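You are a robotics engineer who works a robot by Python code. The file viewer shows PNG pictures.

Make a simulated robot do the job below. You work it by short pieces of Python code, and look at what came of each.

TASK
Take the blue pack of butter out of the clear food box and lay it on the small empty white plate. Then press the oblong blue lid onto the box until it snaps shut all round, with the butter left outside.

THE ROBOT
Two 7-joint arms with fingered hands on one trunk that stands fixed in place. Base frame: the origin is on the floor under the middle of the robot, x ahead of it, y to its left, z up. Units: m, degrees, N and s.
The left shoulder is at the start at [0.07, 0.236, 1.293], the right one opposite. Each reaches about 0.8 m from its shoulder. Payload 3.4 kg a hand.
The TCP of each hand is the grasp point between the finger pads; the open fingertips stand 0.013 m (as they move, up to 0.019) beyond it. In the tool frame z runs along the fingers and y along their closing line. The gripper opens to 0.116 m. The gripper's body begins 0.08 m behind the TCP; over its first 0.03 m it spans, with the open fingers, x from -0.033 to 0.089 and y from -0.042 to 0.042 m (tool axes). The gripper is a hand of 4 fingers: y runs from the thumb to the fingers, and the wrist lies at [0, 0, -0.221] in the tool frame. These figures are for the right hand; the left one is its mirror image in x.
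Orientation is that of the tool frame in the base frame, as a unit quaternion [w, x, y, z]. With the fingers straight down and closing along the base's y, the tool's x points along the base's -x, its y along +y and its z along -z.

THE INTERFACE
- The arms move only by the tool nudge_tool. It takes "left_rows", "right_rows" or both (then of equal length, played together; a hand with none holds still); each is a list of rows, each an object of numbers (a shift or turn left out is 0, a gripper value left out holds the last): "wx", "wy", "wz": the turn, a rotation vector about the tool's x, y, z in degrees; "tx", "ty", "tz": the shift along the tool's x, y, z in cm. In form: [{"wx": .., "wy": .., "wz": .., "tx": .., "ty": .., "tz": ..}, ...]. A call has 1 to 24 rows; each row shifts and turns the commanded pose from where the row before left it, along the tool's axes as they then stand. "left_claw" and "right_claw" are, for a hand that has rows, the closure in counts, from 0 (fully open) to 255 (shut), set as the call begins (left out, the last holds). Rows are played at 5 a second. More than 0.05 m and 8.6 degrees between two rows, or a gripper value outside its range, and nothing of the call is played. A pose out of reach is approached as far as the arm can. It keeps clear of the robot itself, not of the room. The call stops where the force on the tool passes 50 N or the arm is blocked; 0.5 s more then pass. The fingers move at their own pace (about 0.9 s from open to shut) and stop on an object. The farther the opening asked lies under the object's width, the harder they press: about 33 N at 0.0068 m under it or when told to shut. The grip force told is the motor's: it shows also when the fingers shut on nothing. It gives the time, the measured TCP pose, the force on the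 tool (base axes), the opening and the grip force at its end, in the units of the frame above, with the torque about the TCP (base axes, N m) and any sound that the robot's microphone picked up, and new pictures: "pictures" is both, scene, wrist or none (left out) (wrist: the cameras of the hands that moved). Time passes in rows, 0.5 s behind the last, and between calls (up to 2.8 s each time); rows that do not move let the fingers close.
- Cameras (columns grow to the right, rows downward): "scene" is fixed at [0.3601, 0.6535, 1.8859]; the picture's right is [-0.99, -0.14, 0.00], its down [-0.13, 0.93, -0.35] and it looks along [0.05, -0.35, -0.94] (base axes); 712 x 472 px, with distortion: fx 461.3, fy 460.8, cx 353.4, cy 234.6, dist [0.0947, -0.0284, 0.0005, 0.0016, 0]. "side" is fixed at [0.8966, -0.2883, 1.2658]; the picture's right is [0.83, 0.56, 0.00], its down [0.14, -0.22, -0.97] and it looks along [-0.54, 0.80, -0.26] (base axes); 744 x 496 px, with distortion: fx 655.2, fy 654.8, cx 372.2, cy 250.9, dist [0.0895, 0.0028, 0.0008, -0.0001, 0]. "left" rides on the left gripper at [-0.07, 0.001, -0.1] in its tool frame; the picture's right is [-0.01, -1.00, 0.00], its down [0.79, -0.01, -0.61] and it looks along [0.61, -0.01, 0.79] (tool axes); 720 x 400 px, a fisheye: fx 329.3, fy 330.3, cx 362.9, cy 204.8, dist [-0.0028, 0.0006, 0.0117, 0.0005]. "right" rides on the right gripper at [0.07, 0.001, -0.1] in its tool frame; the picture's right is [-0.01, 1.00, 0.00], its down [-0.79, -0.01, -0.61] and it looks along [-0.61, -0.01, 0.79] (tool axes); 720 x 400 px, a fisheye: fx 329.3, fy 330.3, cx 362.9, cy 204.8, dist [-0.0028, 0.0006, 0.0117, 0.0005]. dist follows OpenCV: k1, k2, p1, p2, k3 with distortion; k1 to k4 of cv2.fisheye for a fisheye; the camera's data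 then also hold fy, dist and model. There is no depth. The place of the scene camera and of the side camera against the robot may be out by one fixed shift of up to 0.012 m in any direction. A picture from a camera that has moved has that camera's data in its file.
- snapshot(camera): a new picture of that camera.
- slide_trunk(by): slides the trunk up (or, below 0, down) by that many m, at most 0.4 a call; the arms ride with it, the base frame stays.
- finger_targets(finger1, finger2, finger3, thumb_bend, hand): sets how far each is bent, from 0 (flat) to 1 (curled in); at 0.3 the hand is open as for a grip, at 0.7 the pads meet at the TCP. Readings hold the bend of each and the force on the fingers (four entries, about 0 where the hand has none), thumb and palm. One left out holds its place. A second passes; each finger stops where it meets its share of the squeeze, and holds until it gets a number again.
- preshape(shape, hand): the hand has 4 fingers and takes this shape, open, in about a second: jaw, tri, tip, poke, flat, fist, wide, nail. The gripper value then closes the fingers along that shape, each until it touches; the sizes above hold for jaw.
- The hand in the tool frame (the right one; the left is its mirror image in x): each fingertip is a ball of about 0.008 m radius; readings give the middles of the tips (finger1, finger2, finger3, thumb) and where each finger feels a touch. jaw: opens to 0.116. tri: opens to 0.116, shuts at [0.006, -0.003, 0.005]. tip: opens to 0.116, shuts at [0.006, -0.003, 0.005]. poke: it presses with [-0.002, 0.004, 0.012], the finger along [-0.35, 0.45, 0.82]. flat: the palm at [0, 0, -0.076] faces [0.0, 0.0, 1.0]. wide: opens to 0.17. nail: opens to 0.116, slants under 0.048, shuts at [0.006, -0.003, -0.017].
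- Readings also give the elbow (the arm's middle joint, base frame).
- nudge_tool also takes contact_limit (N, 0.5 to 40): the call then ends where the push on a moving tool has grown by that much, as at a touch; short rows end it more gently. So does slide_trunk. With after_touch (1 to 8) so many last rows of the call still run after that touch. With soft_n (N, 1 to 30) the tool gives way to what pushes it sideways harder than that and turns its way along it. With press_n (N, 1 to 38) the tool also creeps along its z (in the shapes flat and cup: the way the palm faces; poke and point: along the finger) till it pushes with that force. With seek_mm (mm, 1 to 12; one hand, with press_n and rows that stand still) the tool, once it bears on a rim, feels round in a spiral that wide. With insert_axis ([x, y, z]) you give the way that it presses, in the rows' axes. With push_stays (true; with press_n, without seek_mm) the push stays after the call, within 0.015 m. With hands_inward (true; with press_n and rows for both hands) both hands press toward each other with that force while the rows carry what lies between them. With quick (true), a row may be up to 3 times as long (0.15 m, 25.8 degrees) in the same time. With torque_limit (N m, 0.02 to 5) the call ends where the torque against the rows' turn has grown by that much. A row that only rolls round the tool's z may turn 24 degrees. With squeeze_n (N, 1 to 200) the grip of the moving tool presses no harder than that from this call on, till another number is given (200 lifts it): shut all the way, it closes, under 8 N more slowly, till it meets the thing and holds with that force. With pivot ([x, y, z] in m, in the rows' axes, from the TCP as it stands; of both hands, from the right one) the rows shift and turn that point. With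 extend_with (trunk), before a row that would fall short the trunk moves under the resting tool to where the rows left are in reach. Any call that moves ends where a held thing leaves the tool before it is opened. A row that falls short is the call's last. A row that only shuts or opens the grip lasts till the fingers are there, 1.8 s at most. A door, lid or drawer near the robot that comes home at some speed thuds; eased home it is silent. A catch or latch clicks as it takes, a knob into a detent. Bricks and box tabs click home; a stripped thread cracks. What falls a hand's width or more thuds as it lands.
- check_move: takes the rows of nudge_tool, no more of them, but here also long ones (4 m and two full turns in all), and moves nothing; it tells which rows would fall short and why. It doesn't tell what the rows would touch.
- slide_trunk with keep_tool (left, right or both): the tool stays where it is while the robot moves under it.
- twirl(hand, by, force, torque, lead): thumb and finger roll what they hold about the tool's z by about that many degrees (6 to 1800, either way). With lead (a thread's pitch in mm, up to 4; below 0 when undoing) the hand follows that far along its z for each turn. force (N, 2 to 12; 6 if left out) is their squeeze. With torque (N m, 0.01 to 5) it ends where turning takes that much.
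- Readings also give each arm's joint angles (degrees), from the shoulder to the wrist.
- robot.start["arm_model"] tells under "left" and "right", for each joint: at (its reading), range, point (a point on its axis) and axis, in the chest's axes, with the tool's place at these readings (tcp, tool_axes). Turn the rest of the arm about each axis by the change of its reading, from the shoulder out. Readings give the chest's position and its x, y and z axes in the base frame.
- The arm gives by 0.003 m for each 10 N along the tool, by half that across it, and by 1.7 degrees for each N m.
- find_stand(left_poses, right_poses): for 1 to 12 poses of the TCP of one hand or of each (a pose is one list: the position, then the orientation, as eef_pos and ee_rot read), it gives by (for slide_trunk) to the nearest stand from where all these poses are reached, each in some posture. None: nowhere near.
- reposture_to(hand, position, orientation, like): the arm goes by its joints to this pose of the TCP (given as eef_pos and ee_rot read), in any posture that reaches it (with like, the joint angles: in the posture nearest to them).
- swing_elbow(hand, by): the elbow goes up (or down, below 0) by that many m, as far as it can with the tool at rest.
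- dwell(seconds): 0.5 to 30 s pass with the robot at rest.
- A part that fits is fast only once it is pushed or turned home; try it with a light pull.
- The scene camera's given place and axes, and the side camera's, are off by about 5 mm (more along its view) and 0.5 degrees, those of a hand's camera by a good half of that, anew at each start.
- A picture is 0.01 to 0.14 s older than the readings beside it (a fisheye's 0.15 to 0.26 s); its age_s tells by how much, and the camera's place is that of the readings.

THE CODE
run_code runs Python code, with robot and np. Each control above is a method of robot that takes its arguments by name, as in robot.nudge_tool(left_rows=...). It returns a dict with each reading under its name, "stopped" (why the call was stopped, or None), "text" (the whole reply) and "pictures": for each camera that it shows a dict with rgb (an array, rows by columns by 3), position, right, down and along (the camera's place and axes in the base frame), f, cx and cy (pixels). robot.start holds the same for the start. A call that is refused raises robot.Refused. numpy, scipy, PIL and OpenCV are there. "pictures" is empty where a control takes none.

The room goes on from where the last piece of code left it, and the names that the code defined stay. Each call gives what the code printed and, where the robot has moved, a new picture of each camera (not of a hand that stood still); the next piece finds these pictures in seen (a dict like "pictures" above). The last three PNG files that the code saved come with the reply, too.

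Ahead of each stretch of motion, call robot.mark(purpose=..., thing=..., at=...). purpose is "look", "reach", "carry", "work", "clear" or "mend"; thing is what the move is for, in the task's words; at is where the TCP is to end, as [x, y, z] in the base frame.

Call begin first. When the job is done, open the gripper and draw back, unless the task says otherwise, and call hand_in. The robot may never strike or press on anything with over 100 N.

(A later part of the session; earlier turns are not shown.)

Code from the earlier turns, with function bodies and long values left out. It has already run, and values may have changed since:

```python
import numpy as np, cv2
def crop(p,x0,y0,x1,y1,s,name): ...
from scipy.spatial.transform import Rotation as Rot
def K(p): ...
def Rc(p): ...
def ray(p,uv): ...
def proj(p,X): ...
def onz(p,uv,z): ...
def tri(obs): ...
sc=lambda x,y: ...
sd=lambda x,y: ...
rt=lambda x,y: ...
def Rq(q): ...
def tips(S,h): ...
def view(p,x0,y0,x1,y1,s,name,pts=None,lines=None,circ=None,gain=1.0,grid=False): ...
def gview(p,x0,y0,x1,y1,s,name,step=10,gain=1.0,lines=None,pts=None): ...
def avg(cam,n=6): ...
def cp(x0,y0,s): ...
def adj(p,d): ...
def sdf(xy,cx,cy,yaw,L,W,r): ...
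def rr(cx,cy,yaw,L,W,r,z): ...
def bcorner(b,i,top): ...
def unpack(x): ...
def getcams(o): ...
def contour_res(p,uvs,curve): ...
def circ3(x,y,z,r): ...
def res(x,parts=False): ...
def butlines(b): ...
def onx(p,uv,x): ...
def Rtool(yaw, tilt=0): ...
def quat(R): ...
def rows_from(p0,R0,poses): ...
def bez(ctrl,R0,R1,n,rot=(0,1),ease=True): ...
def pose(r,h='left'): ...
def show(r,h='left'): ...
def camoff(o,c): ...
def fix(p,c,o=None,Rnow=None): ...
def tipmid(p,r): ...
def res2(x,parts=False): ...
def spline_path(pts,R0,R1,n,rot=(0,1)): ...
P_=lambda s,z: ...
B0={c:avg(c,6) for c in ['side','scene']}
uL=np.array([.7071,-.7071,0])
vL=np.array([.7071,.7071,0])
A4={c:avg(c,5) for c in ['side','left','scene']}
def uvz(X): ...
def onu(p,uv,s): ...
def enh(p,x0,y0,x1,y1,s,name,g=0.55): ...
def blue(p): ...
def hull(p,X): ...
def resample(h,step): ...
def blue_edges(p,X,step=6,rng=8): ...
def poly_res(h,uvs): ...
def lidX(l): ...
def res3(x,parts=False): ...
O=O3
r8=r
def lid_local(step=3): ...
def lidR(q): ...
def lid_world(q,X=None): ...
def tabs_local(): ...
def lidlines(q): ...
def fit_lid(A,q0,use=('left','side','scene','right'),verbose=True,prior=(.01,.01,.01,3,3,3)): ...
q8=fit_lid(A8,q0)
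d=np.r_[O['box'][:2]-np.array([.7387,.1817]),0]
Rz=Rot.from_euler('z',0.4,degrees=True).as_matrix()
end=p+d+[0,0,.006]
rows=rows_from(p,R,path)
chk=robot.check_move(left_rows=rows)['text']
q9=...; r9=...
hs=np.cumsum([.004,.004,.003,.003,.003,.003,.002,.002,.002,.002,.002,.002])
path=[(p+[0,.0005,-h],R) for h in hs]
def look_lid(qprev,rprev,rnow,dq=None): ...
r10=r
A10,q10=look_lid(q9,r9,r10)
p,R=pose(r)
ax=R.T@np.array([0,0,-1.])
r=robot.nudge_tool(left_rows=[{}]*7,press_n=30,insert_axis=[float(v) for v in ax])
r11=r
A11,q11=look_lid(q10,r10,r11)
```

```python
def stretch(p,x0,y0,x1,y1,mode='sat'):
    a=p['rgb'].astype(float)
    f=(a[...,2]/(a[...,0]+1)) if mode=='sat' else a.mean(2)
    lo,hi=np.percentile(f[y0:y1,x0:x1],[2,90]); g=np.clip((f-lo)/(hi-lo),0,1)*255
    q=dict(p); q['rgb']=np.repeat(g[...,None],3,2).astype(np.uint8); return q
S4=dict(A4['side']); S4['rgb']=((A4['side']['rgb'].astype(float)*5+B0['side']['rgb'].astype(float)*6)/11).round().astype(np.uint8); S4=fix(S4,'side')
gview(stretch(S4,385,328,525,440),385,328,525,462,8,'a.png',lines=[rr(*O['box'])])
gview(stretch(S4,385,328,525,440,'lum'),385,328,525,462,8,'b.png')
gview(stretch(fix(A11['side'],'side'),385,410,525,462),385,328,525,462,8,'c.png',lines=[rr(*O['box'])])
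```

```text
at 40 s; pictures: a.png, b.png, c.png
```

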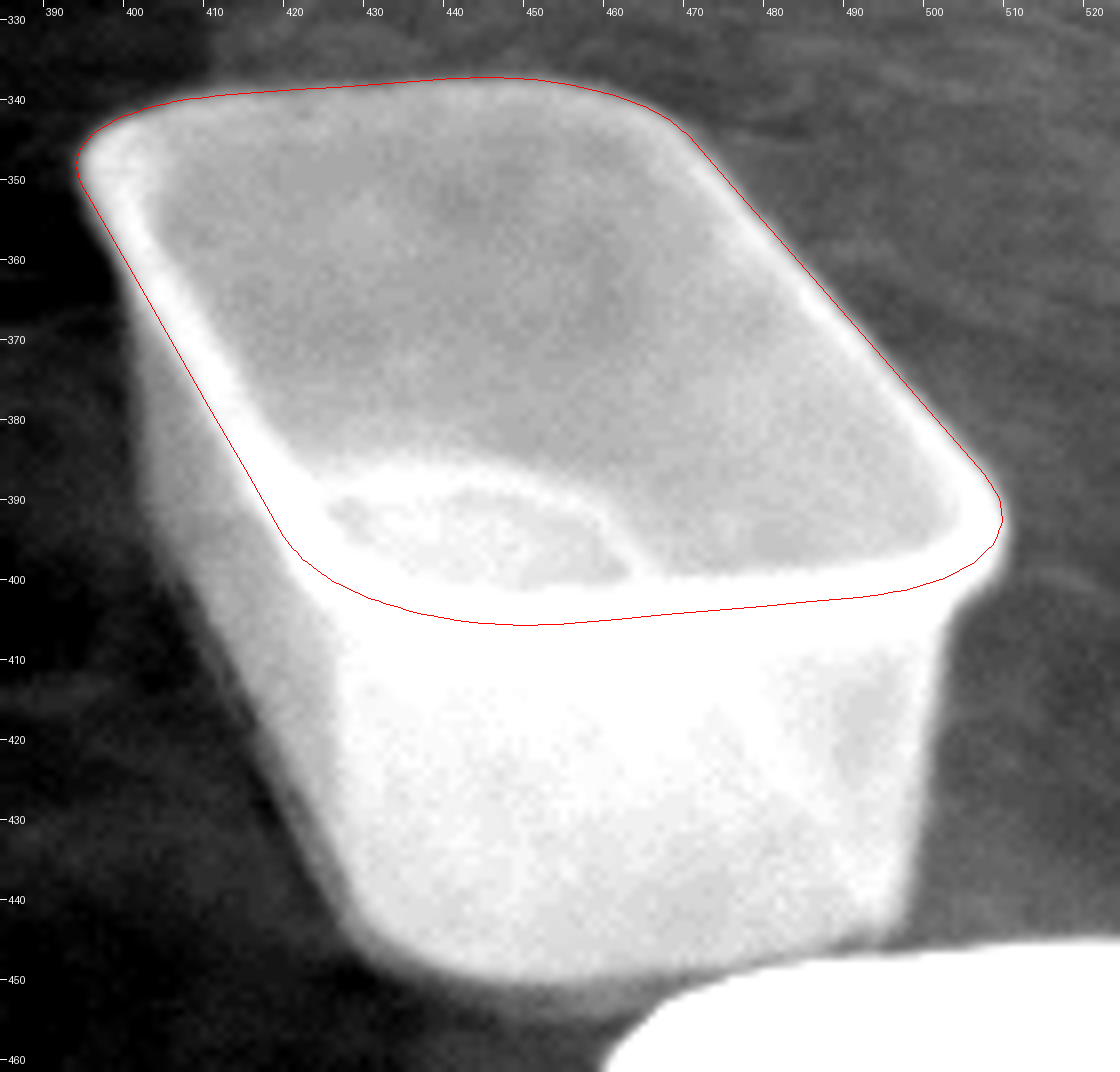

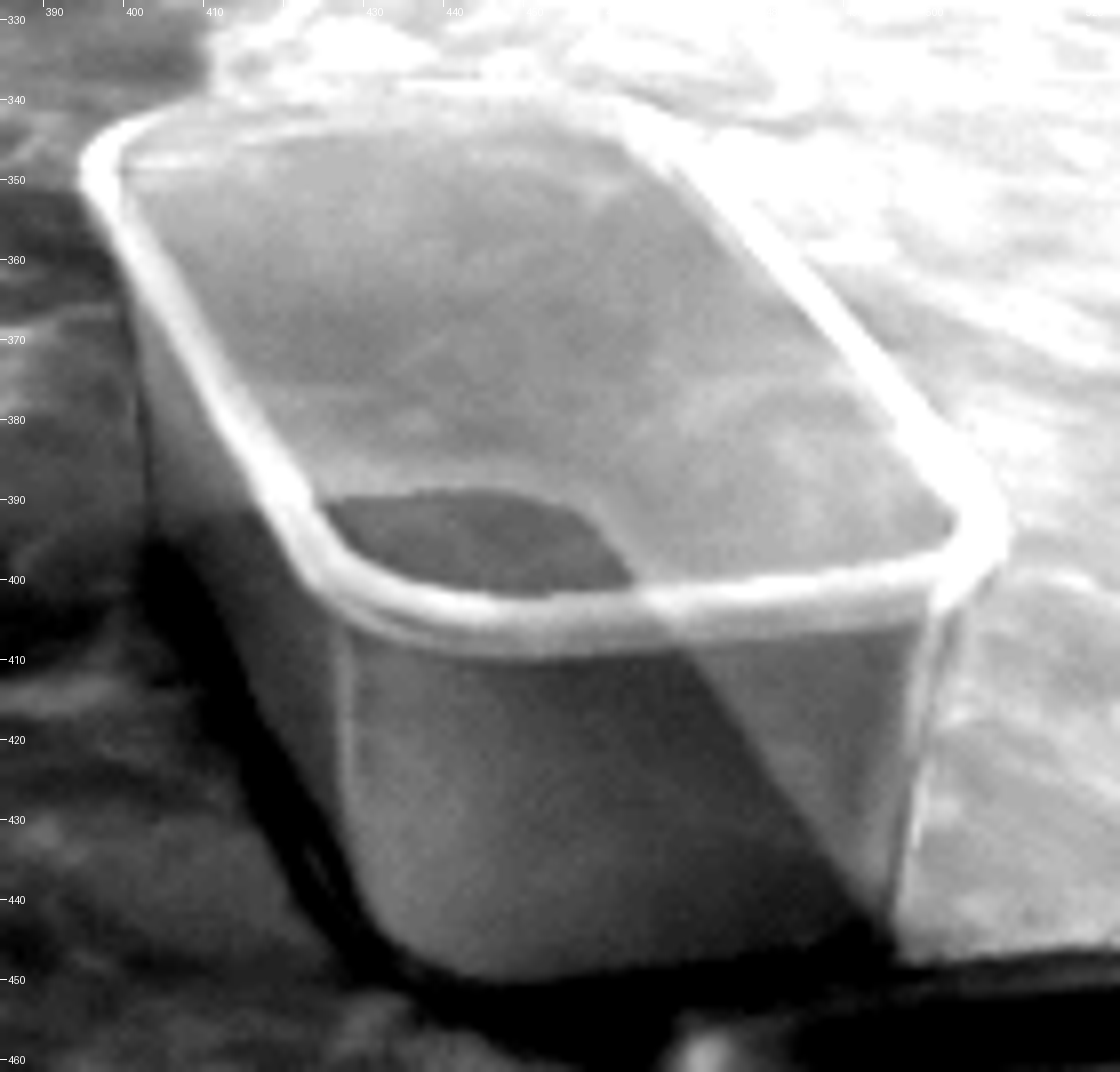

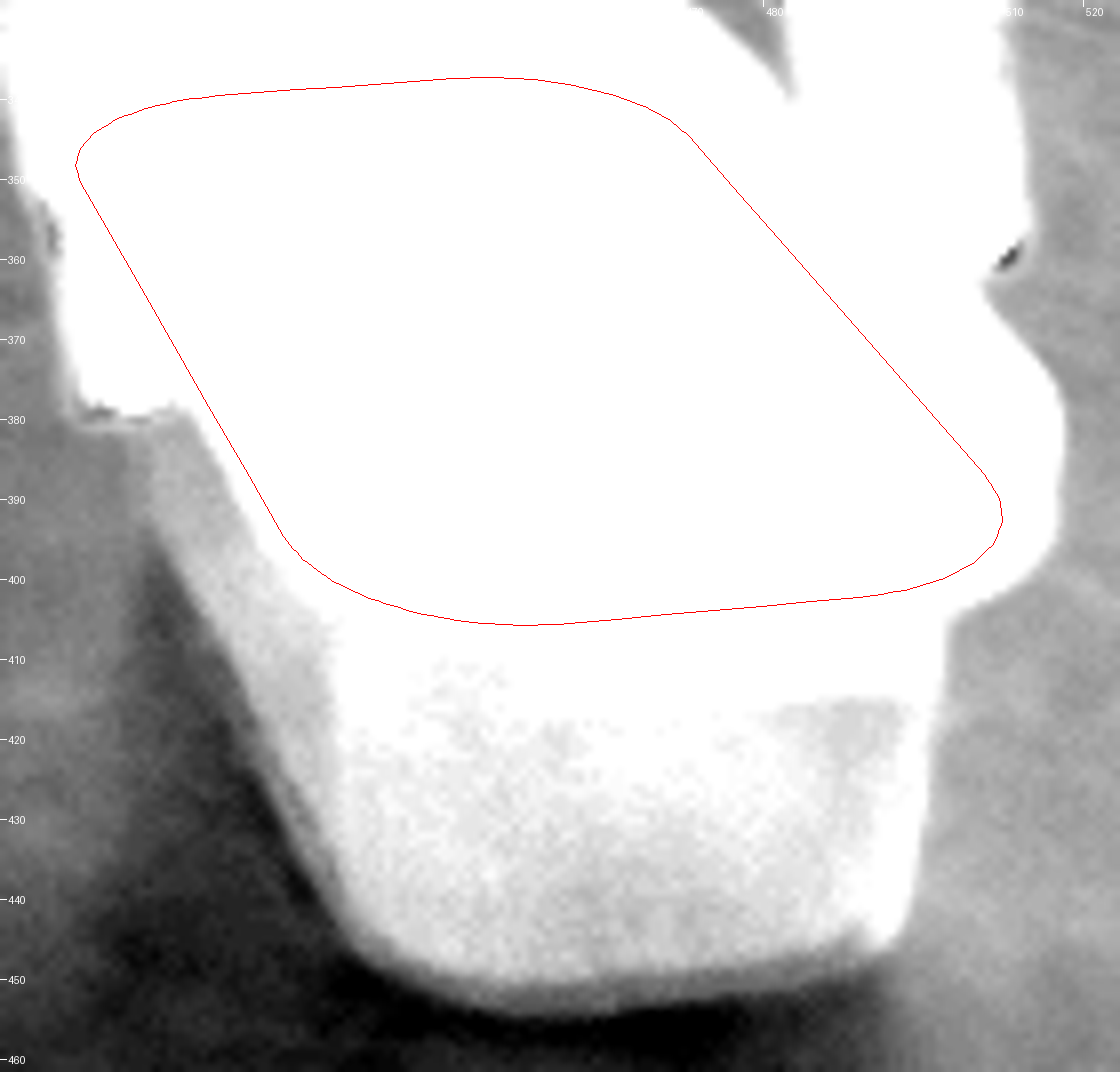

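```python
r=robot.dwell(seconds=0.5)
show(r); print(r.get('left_touch'))
```

```text
stopped None t 40.2
pos [0.6053 0.2879 0.9847] yaw 45.1 z [ 0.4913 -0.4948 -0.7168]
ft_force [5.6, 1.6, 27.9]
ft_torque [-0.09, 0.6, -0.14]
finger_gap 0.0835
grasp_force 1.0
bend [0.42, 0.39, 0.39, 0.41]
finger forces [0.1, 30.4, 27.0, 0.1, 2.2, 0.0]
fingertips [[-0.0185, 0.0474, 0.0046], [0.0193, 0.0541, 0.0042], [0.0182, -0.0542, 0.0039], [-0.0199, -0.0491, 0.0058]]
joint angles [66.0, 64.0, -56.1, 87.9, -81.1, 61.7, -118.2]
elbow [0.2054, 0.4696, 1.0882]
{'trunk travel left (down, up)': [-0.638, 0.302], 'chest position': [0.0011, 0.0001, 1.1316]}
[None, [0.018, 0.0487, -0.0171], [0.0174, -0.0482, 0.0013], [-0.0139, -0.0483, 0.0107]]
at 40 s; pictures: scene, side
```

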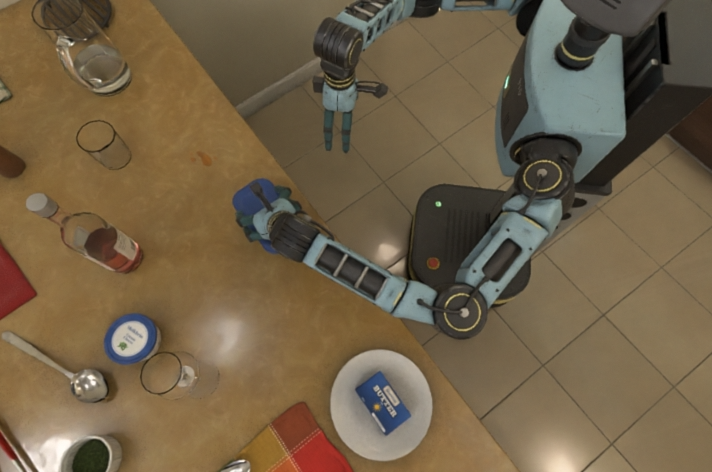

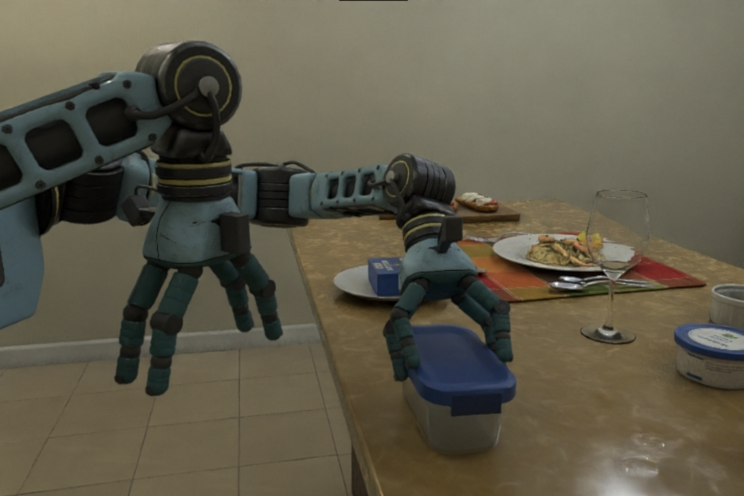

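```python
def base_rows(R,steps):
    out=[]
    for s in steps:
        t=R.T@np.array(s,float)*100; out.append(dict(tx=float(t[0]),ty=float(t[1]),tz=float(t[2])))
    return out
p,R=pose(r); Z=np.array([0,0,1.])
robot.mark(purpose='mend',thing='oblong blue lid',at=[float(v) for v in p+.003*Z-.0014*vL])
r=robot.nudge_tool(left_rows=base_rows(R,[.004*Z,.004*Z,.001*Z-.0014*vL]))
show(r); print(r.get('left_touch'))
r12=r; A12,q12=look_lid(q10,r10,r12)
```

```text
stopped None t 41.4
pos [0.6053 0.2873 0.9854] yaw 44.69 z [ 0.4884 -0.4948 -0.7188]
ft_force [-0.2, 1.6, 9.0]
ft_torque [-0.08, 0.08, -0.08]
finger_gap 0.0747
grasp_force 1.6
bend [0.51, 0.36, 0.39, 0.45]
finger forces [3.5, 7.1, 4.0, 0.0, 2.8, 0.1]
fingertips [[-0.0189, 0.035, 0.0045], [0.0188, 0.0576, 0.0031], [0.0182, -0.0542, 0.0039], [-0.0186, -0.0435, 0.0056]]
joint angles [66.0, 64.2, -56.0, 88.9, -81.6, 61.7, -117.6]
elbow [0.2066, 0.4727, 1.0876]
{"left joints allow a turn about the tool's z of": [50.0, -290.0], 'trunk travel left (down, up)': [-0.638, 0.302], 'chest position': [0.0028, 0.0017, 1.1312]}
[[-0.0139, 0.0393, 0.0134], [0.019, 0.0505, -0.017], [0.0189, -0.0479, 0.0013], [-0.0142, -0.0445, 0.0087]]
lid [ 0.5948  0.2981  0.9856 -1.4903 -0.4188  0.8722] +- [0.0001 0.0002 0.0001 0.1955 0.1086 0.0831]
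  left 103 -0.06 0.39
  side 24 -0.29 0.6
  scene 21 -0.15 0.42
  right 21 0.85 0.47
at 41 s; pictures: scene, left, side, a.png, b.png, c.png
```

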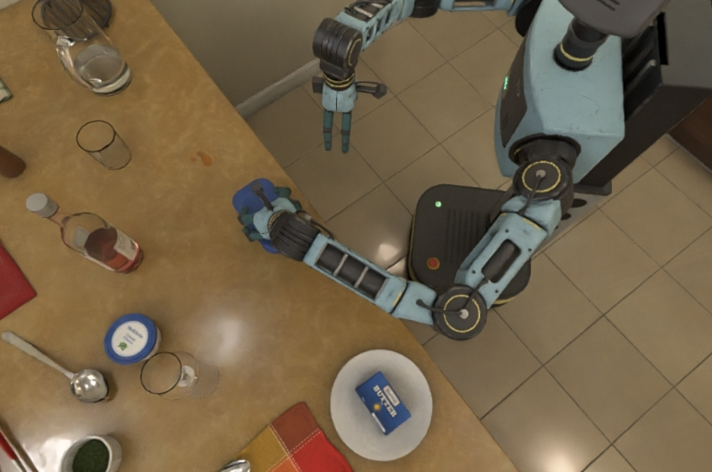

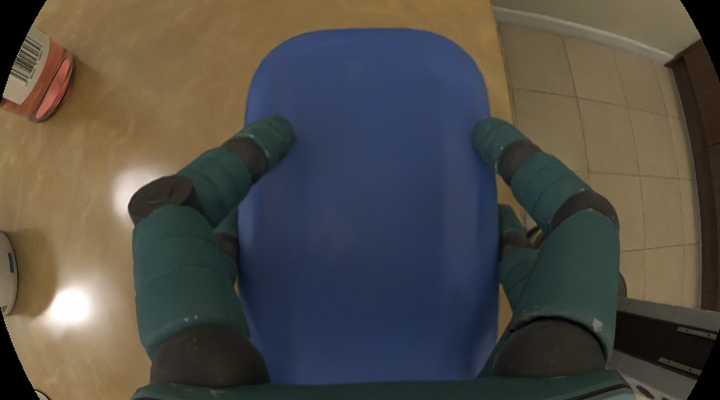

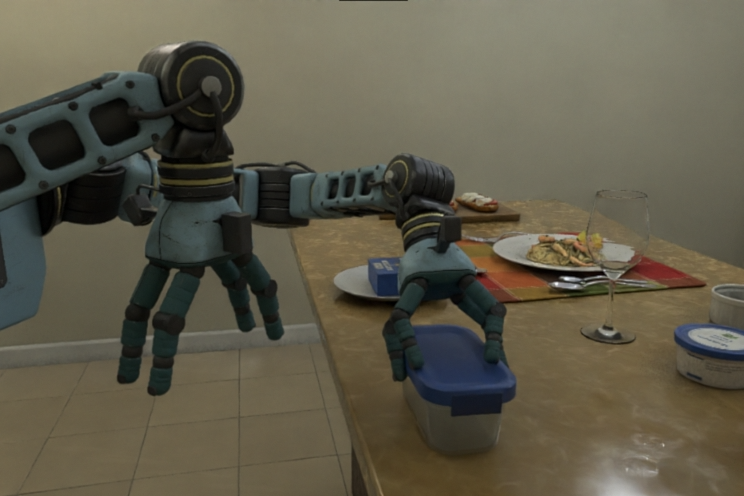

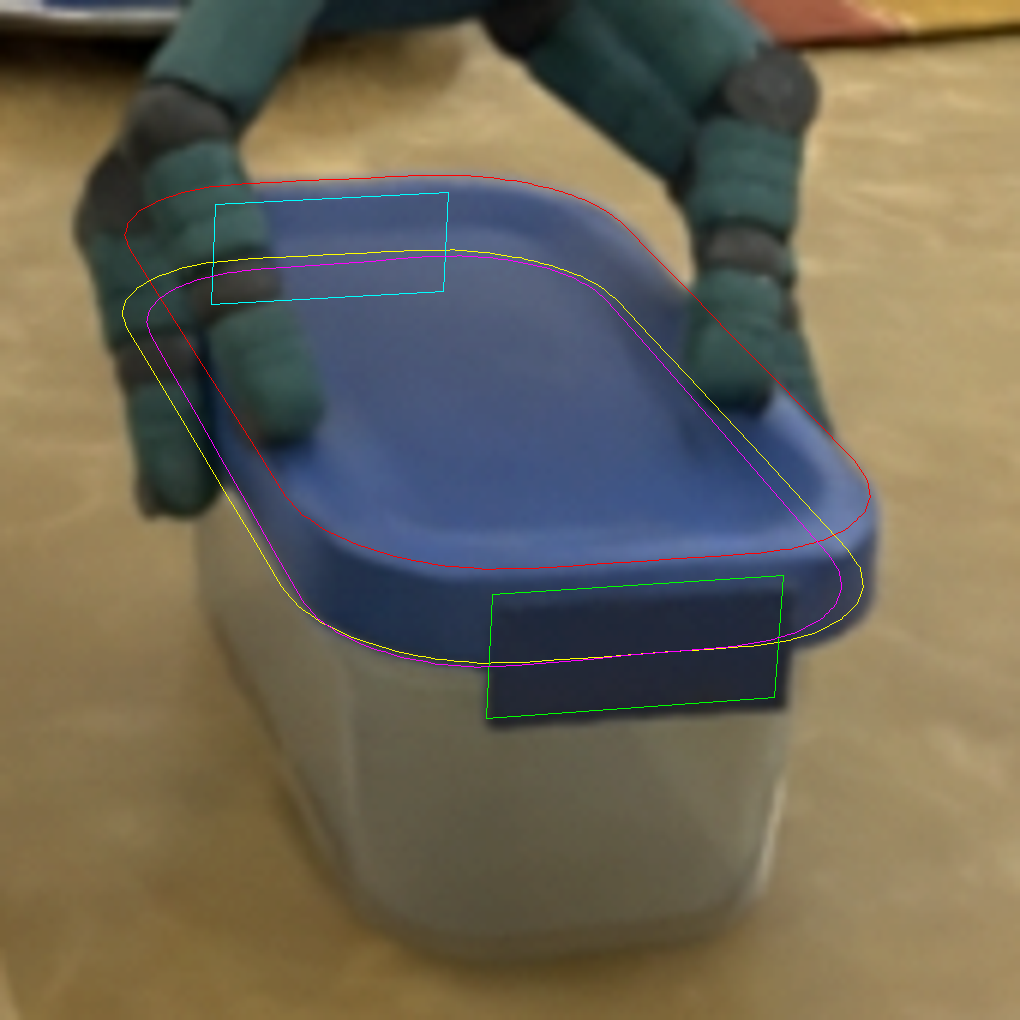

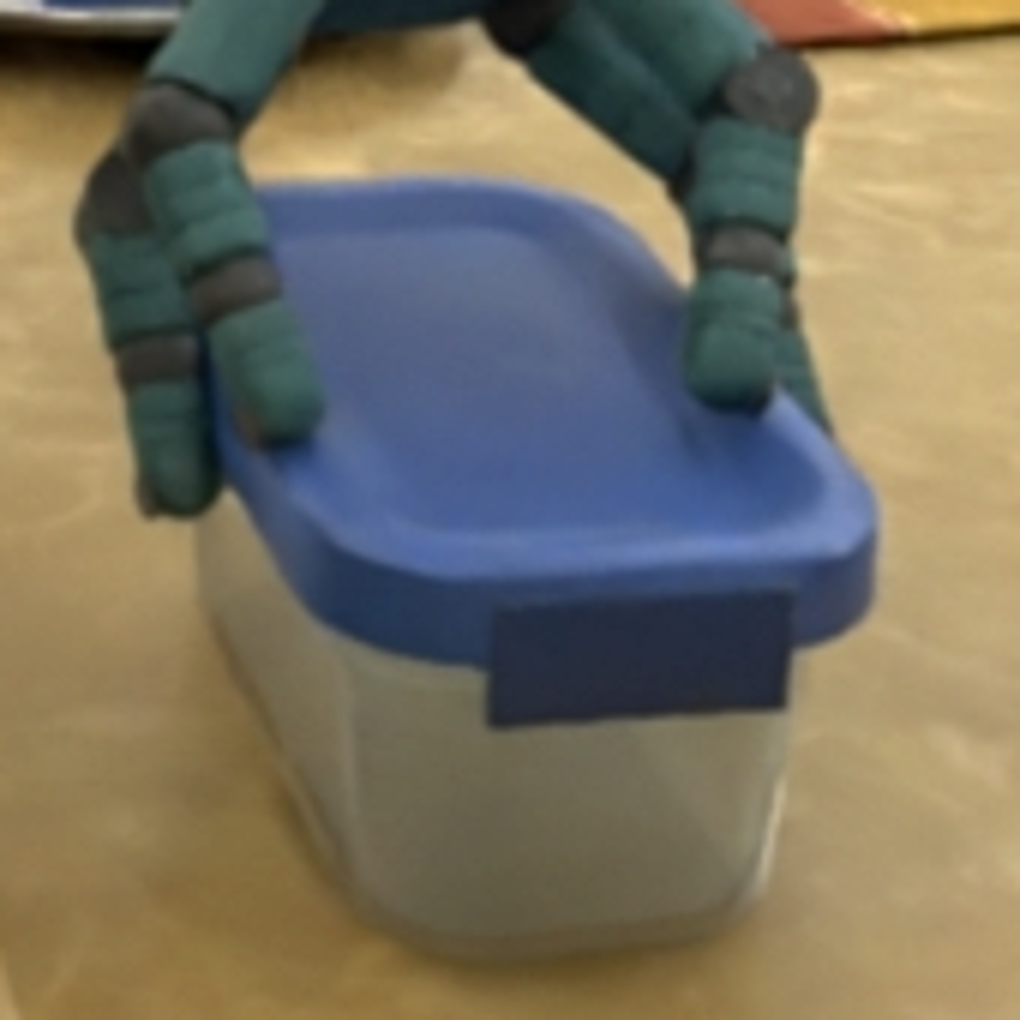

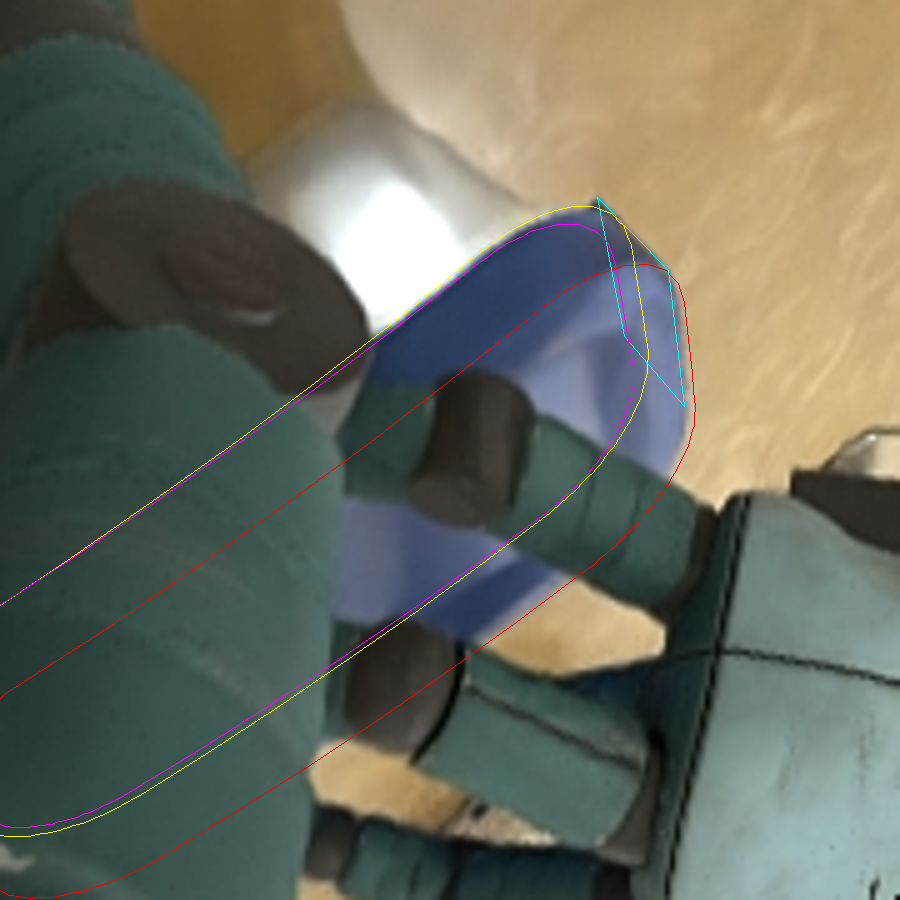

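```python
p,R=pose(r)
robot.mark(purpose='mend',thing='oblong blue lid',at=[float(v) for v in p+.002*Z-.0018*vL])
r=robot.nudge_tool(left_rows=base_rows(R,[.002*Z,.001*Z,0*Z,-.0009*vL,-.0009*vL]),left_claw=64)
show(r); print(r.get('left_touch'))
r13=r; A13,q13=look_lid(q10,r10,r13)
```

```text
stopped None t 43.1
pos [0.6041 0.2849 0.9837] yaw 45.2 z [ 0.4949 -0.4873 -0.7194]
ft_force [-0.9, 0.1, -0.1]
ft_torque [0.01, -0.06, 0.03]
finger_gap 0.0816
grasp_force 1.8
bend [0.47, 0.37, 0.38, 0.42]
finger forces [0.0, 5.7, 6.0, 0.1, 0.4, 0.0]
fingertips [[-0.0193, 0.0411, 0.0045], [0.0201, 0.0558, 0.0039], [0.0186, -0.0548, 0.0037], [-0.0193, -0.0459, 0.0048]]
joint angles [65.8, 64.6, -56.1, 89.8, -82.0, 61.3, -116.9]
elbow [0.2034, 0.4734, 1.091]
{"left joints allow a turn about the tool's z of": [50.0, -290.0], 'trunk travel left (down, up)': [-0.638, 0.302], 'chest position': [0.0038, 0.0023, 1.1304]}
[None, [0.0185, 0.0494, -0.016], [0.0194, -0.0482, -0.0175], [-0.0128, -0.0456, 0.0109]]
lid [ 0.5955  0.2959  0.984  -1.2183  1.4676  0.8622] +- [0.0001 0.0002 0.0001 0.2058 0.1271 0.0803]
  left 104 -0.01 0.39
  side 24 0.51 0.45
  scene 21 0.26 0.28
  right 21 -0.42 0.62
at 43 s; pictures: scene, left, side, a.png, b.png, c.png
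```

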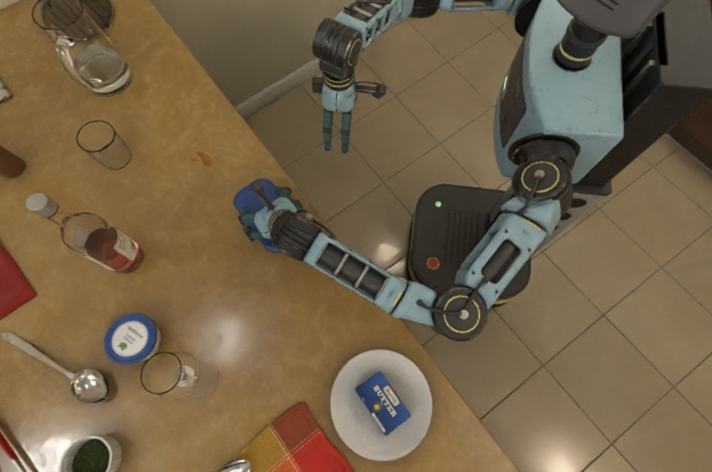

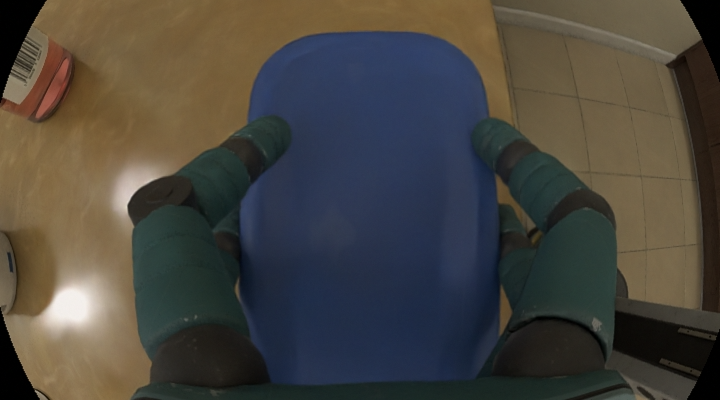

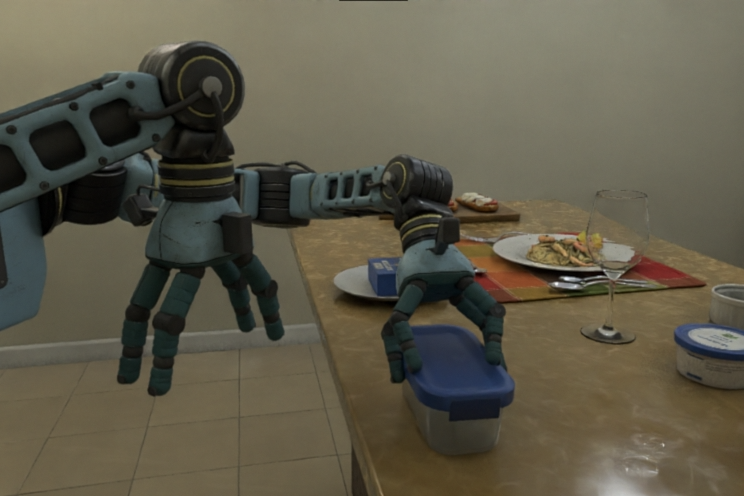

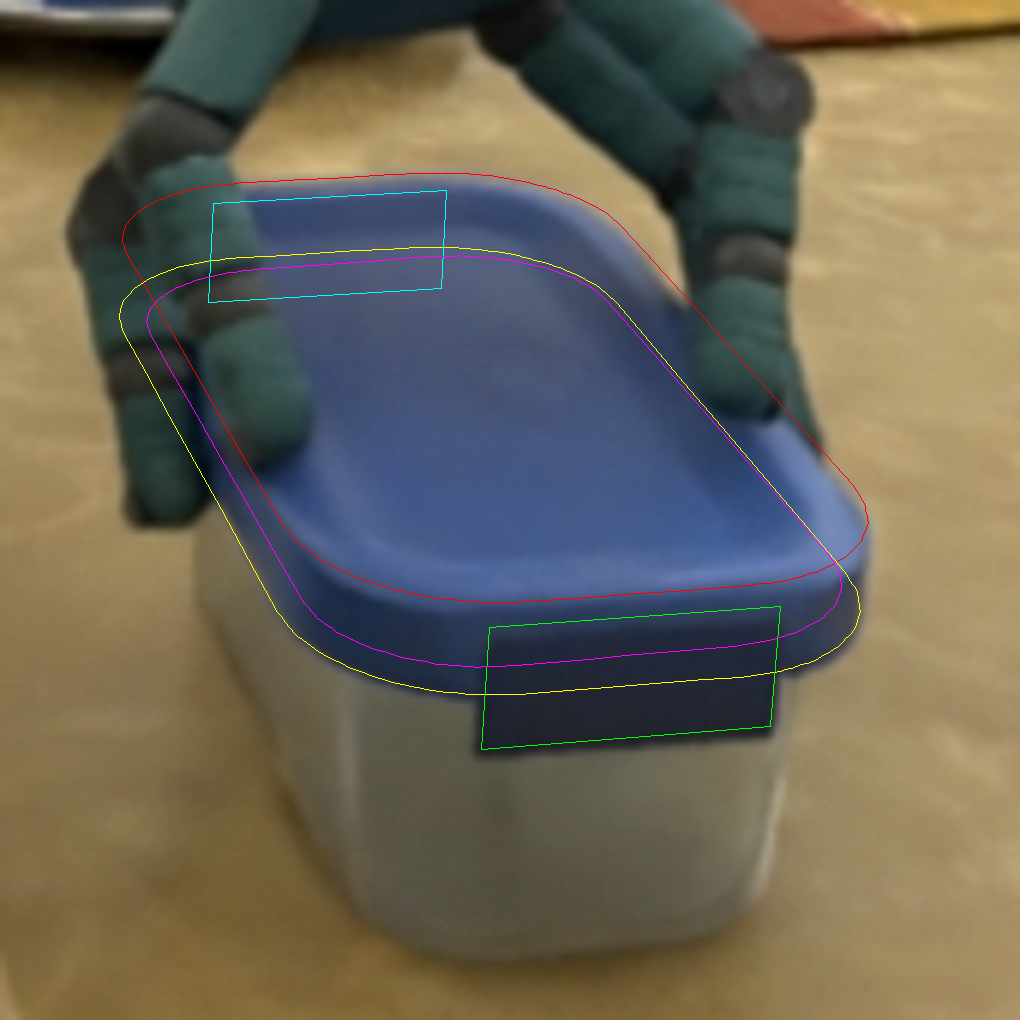

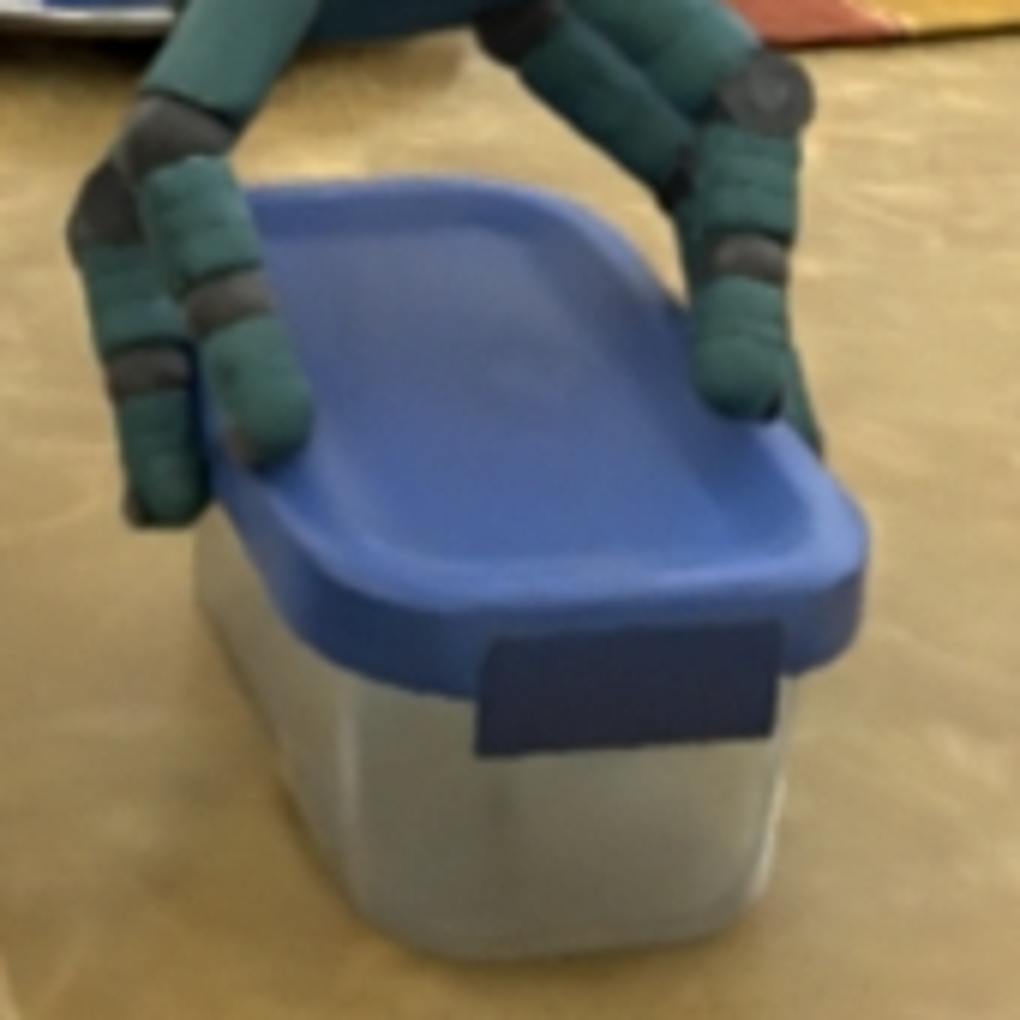

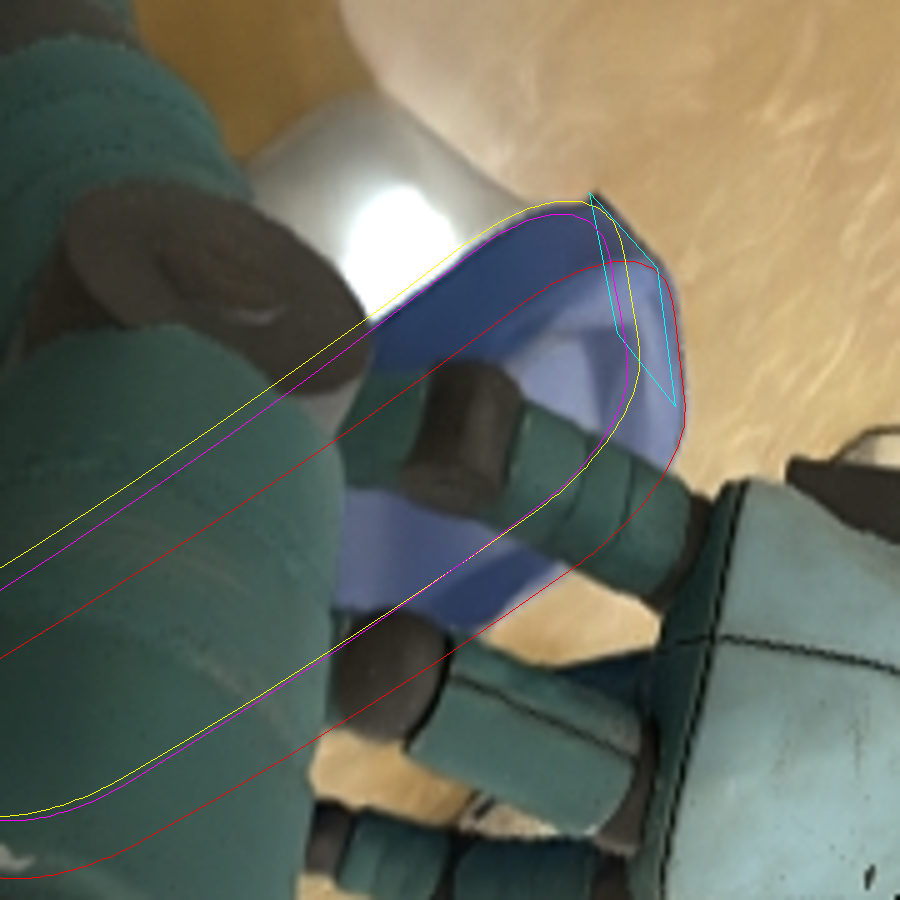

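```python
p,R=pose(r)
robot.mark(purpose='carry',thing='oblong blue lid',at=[float(v) for v in p-.005*Z-.0008*uL])
r=robot.nudge_tool(left_rows=base_rows(R,[-.0008*uL-.0005*Z]+[-.0012*Z]*7),contact_limit=5)
show(r); print(r.get('left_touch'))
r14=r; A14,q14=look_lid(q13,r13,r14)
```

```text
stopped None t 45.3
pos [0.6034 0.2857 0.9772] yaw 44.91 z [ 0.494  -0.4873 -0.72  ]
ft_force [0.5, 0.6, 3.1]
ft_torque [0.1, -0.07, 0.0]
finger_gap 0.0823
grasp_force 2.9
bend [0.45, 0.37, 0.38, 0.43]
finger forces [2.0, 7.0, 8.7, 0.0, 1.0, 0.0]
fingertips [[-0.0194, 0.0446, 0.0041], [0.0195, 0.0544, 0.0034], [0.0186, -0.0548, 0.0037], [-0.019, -0.0457, 0.0047]]
joint angles [64.8, 64.9, -56.3, 90.0, -82.2, 60.2, -117.4]
elbow [0.1998, 0.4762, 1.0846]
{"left joints allow a turn about the tool's z of": [50.0, -290.0], 'trunk travel left (down, up)': [-0.638, 0.302], 'chest position': [0.0033, 0.0021, 1.1305]}
[[-0.0141, 0.0491, 0.0127], [0.0178, 0.0489, -0.0173], [0.019, -0.0489, -0.0171], [-0.0145, -0.0452, 0.0098]]
lid [ 0.5946  0.2958  0.9763 -0.4057  0.2387  0.43  ] +- [0.0001 0.0001 0.0001 0.1988 0.1272 0.0824]
  left 109 0.01 0.37
  side 21 0.31 0.27
  scene 21 0.05 0.25
  right 21 -0.48 0.5
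at 45 s; pictures: scene, left, side, a.png, b.png, c.png
```

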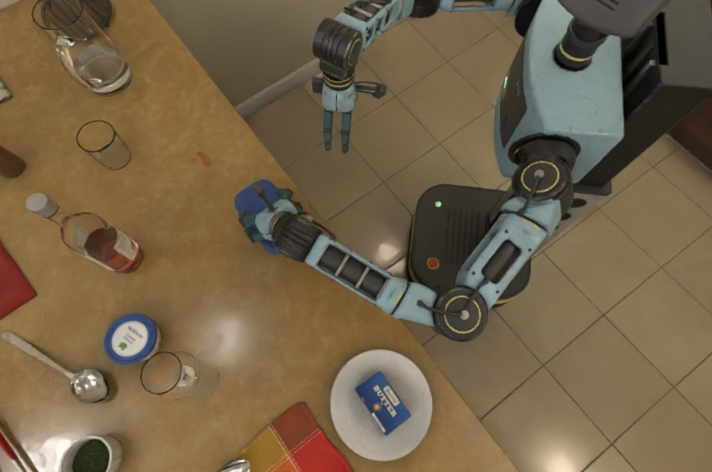

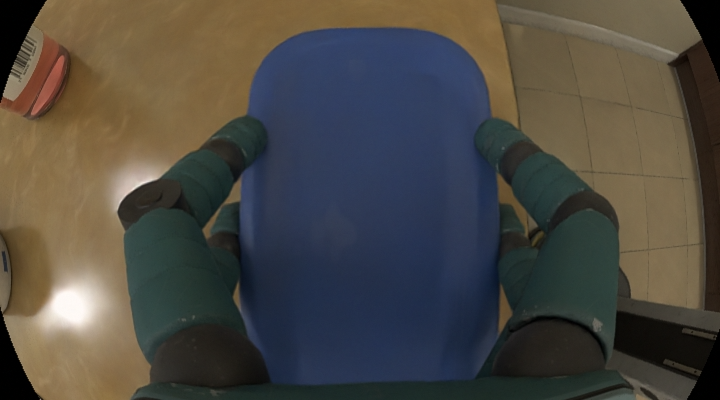

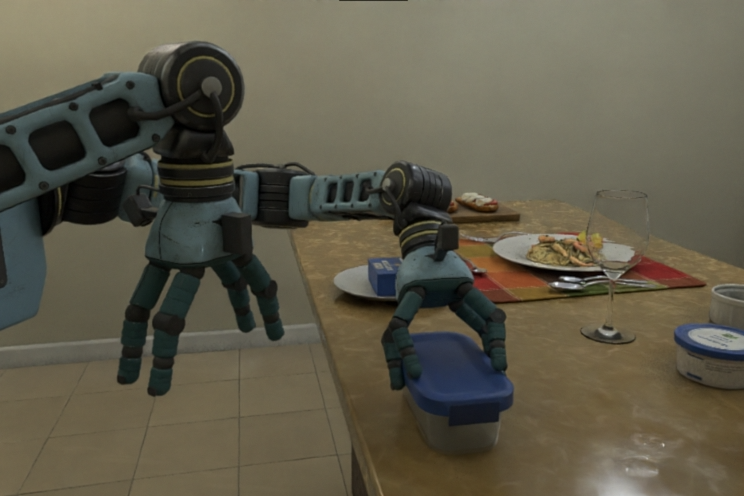

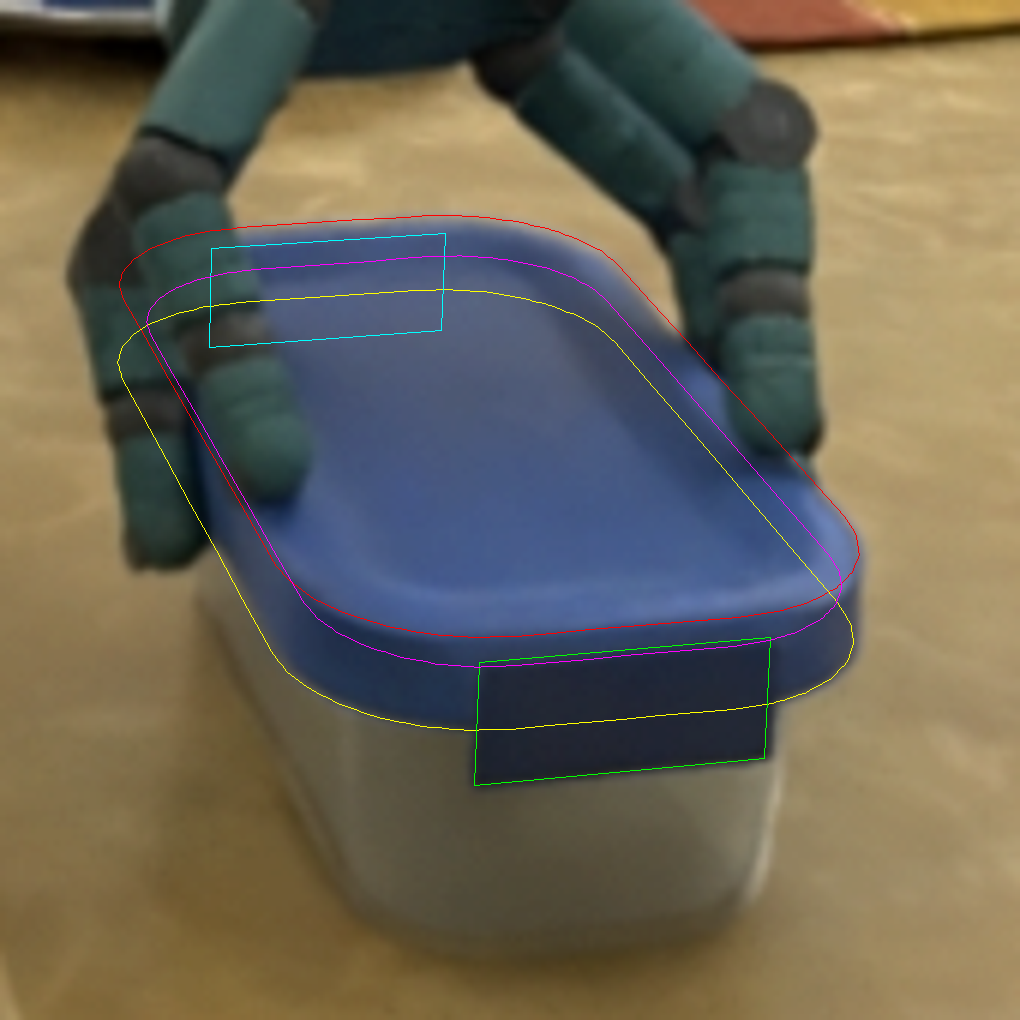

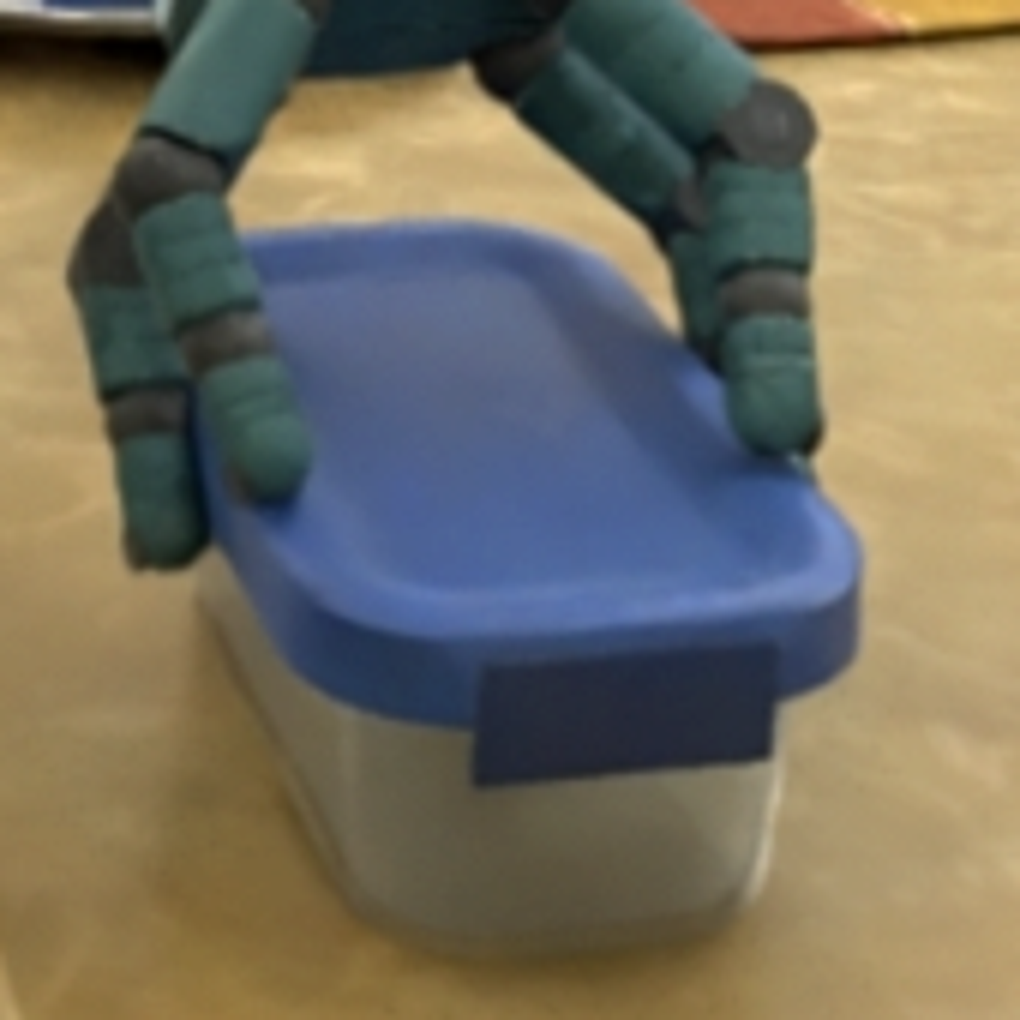

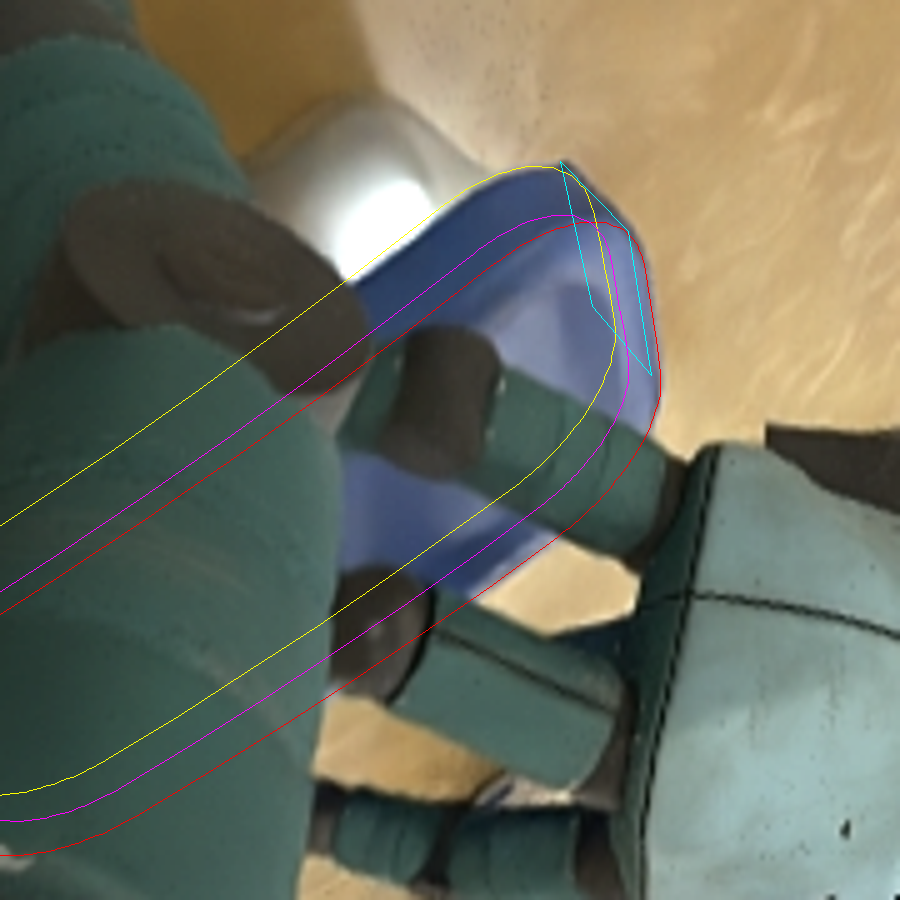

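```python
p,R=pose(r)
cl=np.r_[q14[:2],0]; Rp=Rtool(45,12); TIP=np.array([.019,0,.005])
def press_pose(u,zball): return cl+u*uL+zball*Z-Rp@TIP
pA=press_pose(.052,.992)
mid=p+.034*Z+.012*uL; Rm=Rtool(45,33)
robot.mark(purpose='clear',thing='oblong blue lid',at=[float(v) for v in mid])
path=[(p,R),(p,R)]+bez([p,p+.02*Z,mid],R,Rm,5,rot=(.15,1))
r=robot.nudge_tool(left_rows=rows_from(p,R,path),left_claw=0)
show(r); print(tips(r,'left'))
r15=r; A15,q15=look_lid(q14,None,r15)
```

```text
stopped None t 47.6
pos [0.6116 0.2773 1.0097] yaw 45.13 z [ 0.3835 -0.3883 -0.8379]
ft_force [0.3, 0.2, -0.3]
ft_torque [0.03, -0.02, -0.01]
finger_gap 0.1157
grasp_force 0.1
bend [0.3, 0.3, 0.3, 0.29]
finger forces [0.0, 0.0, 0.0, 0.0, 0.0, 0.0]
fingertips [[-0.0191, 0.0661, 0.0048], [0.0197, 0.0661, 0.0053], [0.0193, -0.0656, 0.0049], [-0.0197, -0.0658, 0.0051]]
joint angles [76.9, 55.0, -59.0, 81.4, -88.6, 77.9, -111.4]
elbow [0.2453, 0.4459, 1.1071]
{"left joints allow a turn about the tool's z of": [60.0, -280.0], 'trunk travel left (down, up)': [-0.638, 0.302], 'chest position': [0.004, 0.002, 1.1304], 'heard': 'snap'}
[[0.6715 0.311  1.0157]
 [0.6485 0.3337 0.9941]
 [0.5557 0.2403 0.9954]
 [0.5789 0.2171 1.0165]]
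lid [ 0.5945  0.2952  0.9777 -0.7276 -0.1077  0.3944] +- [0.0001 0.0001 0.0001 0.2611 0.1291 0.0535]
  left 196 -0.11 0.43
  side 34 0.78 0.61
  scene 22 -0.08 0.58
  right 27 -0.32 0.39
at 48 s; pictures: scene, left, side, a.png, b.png, c.png
```

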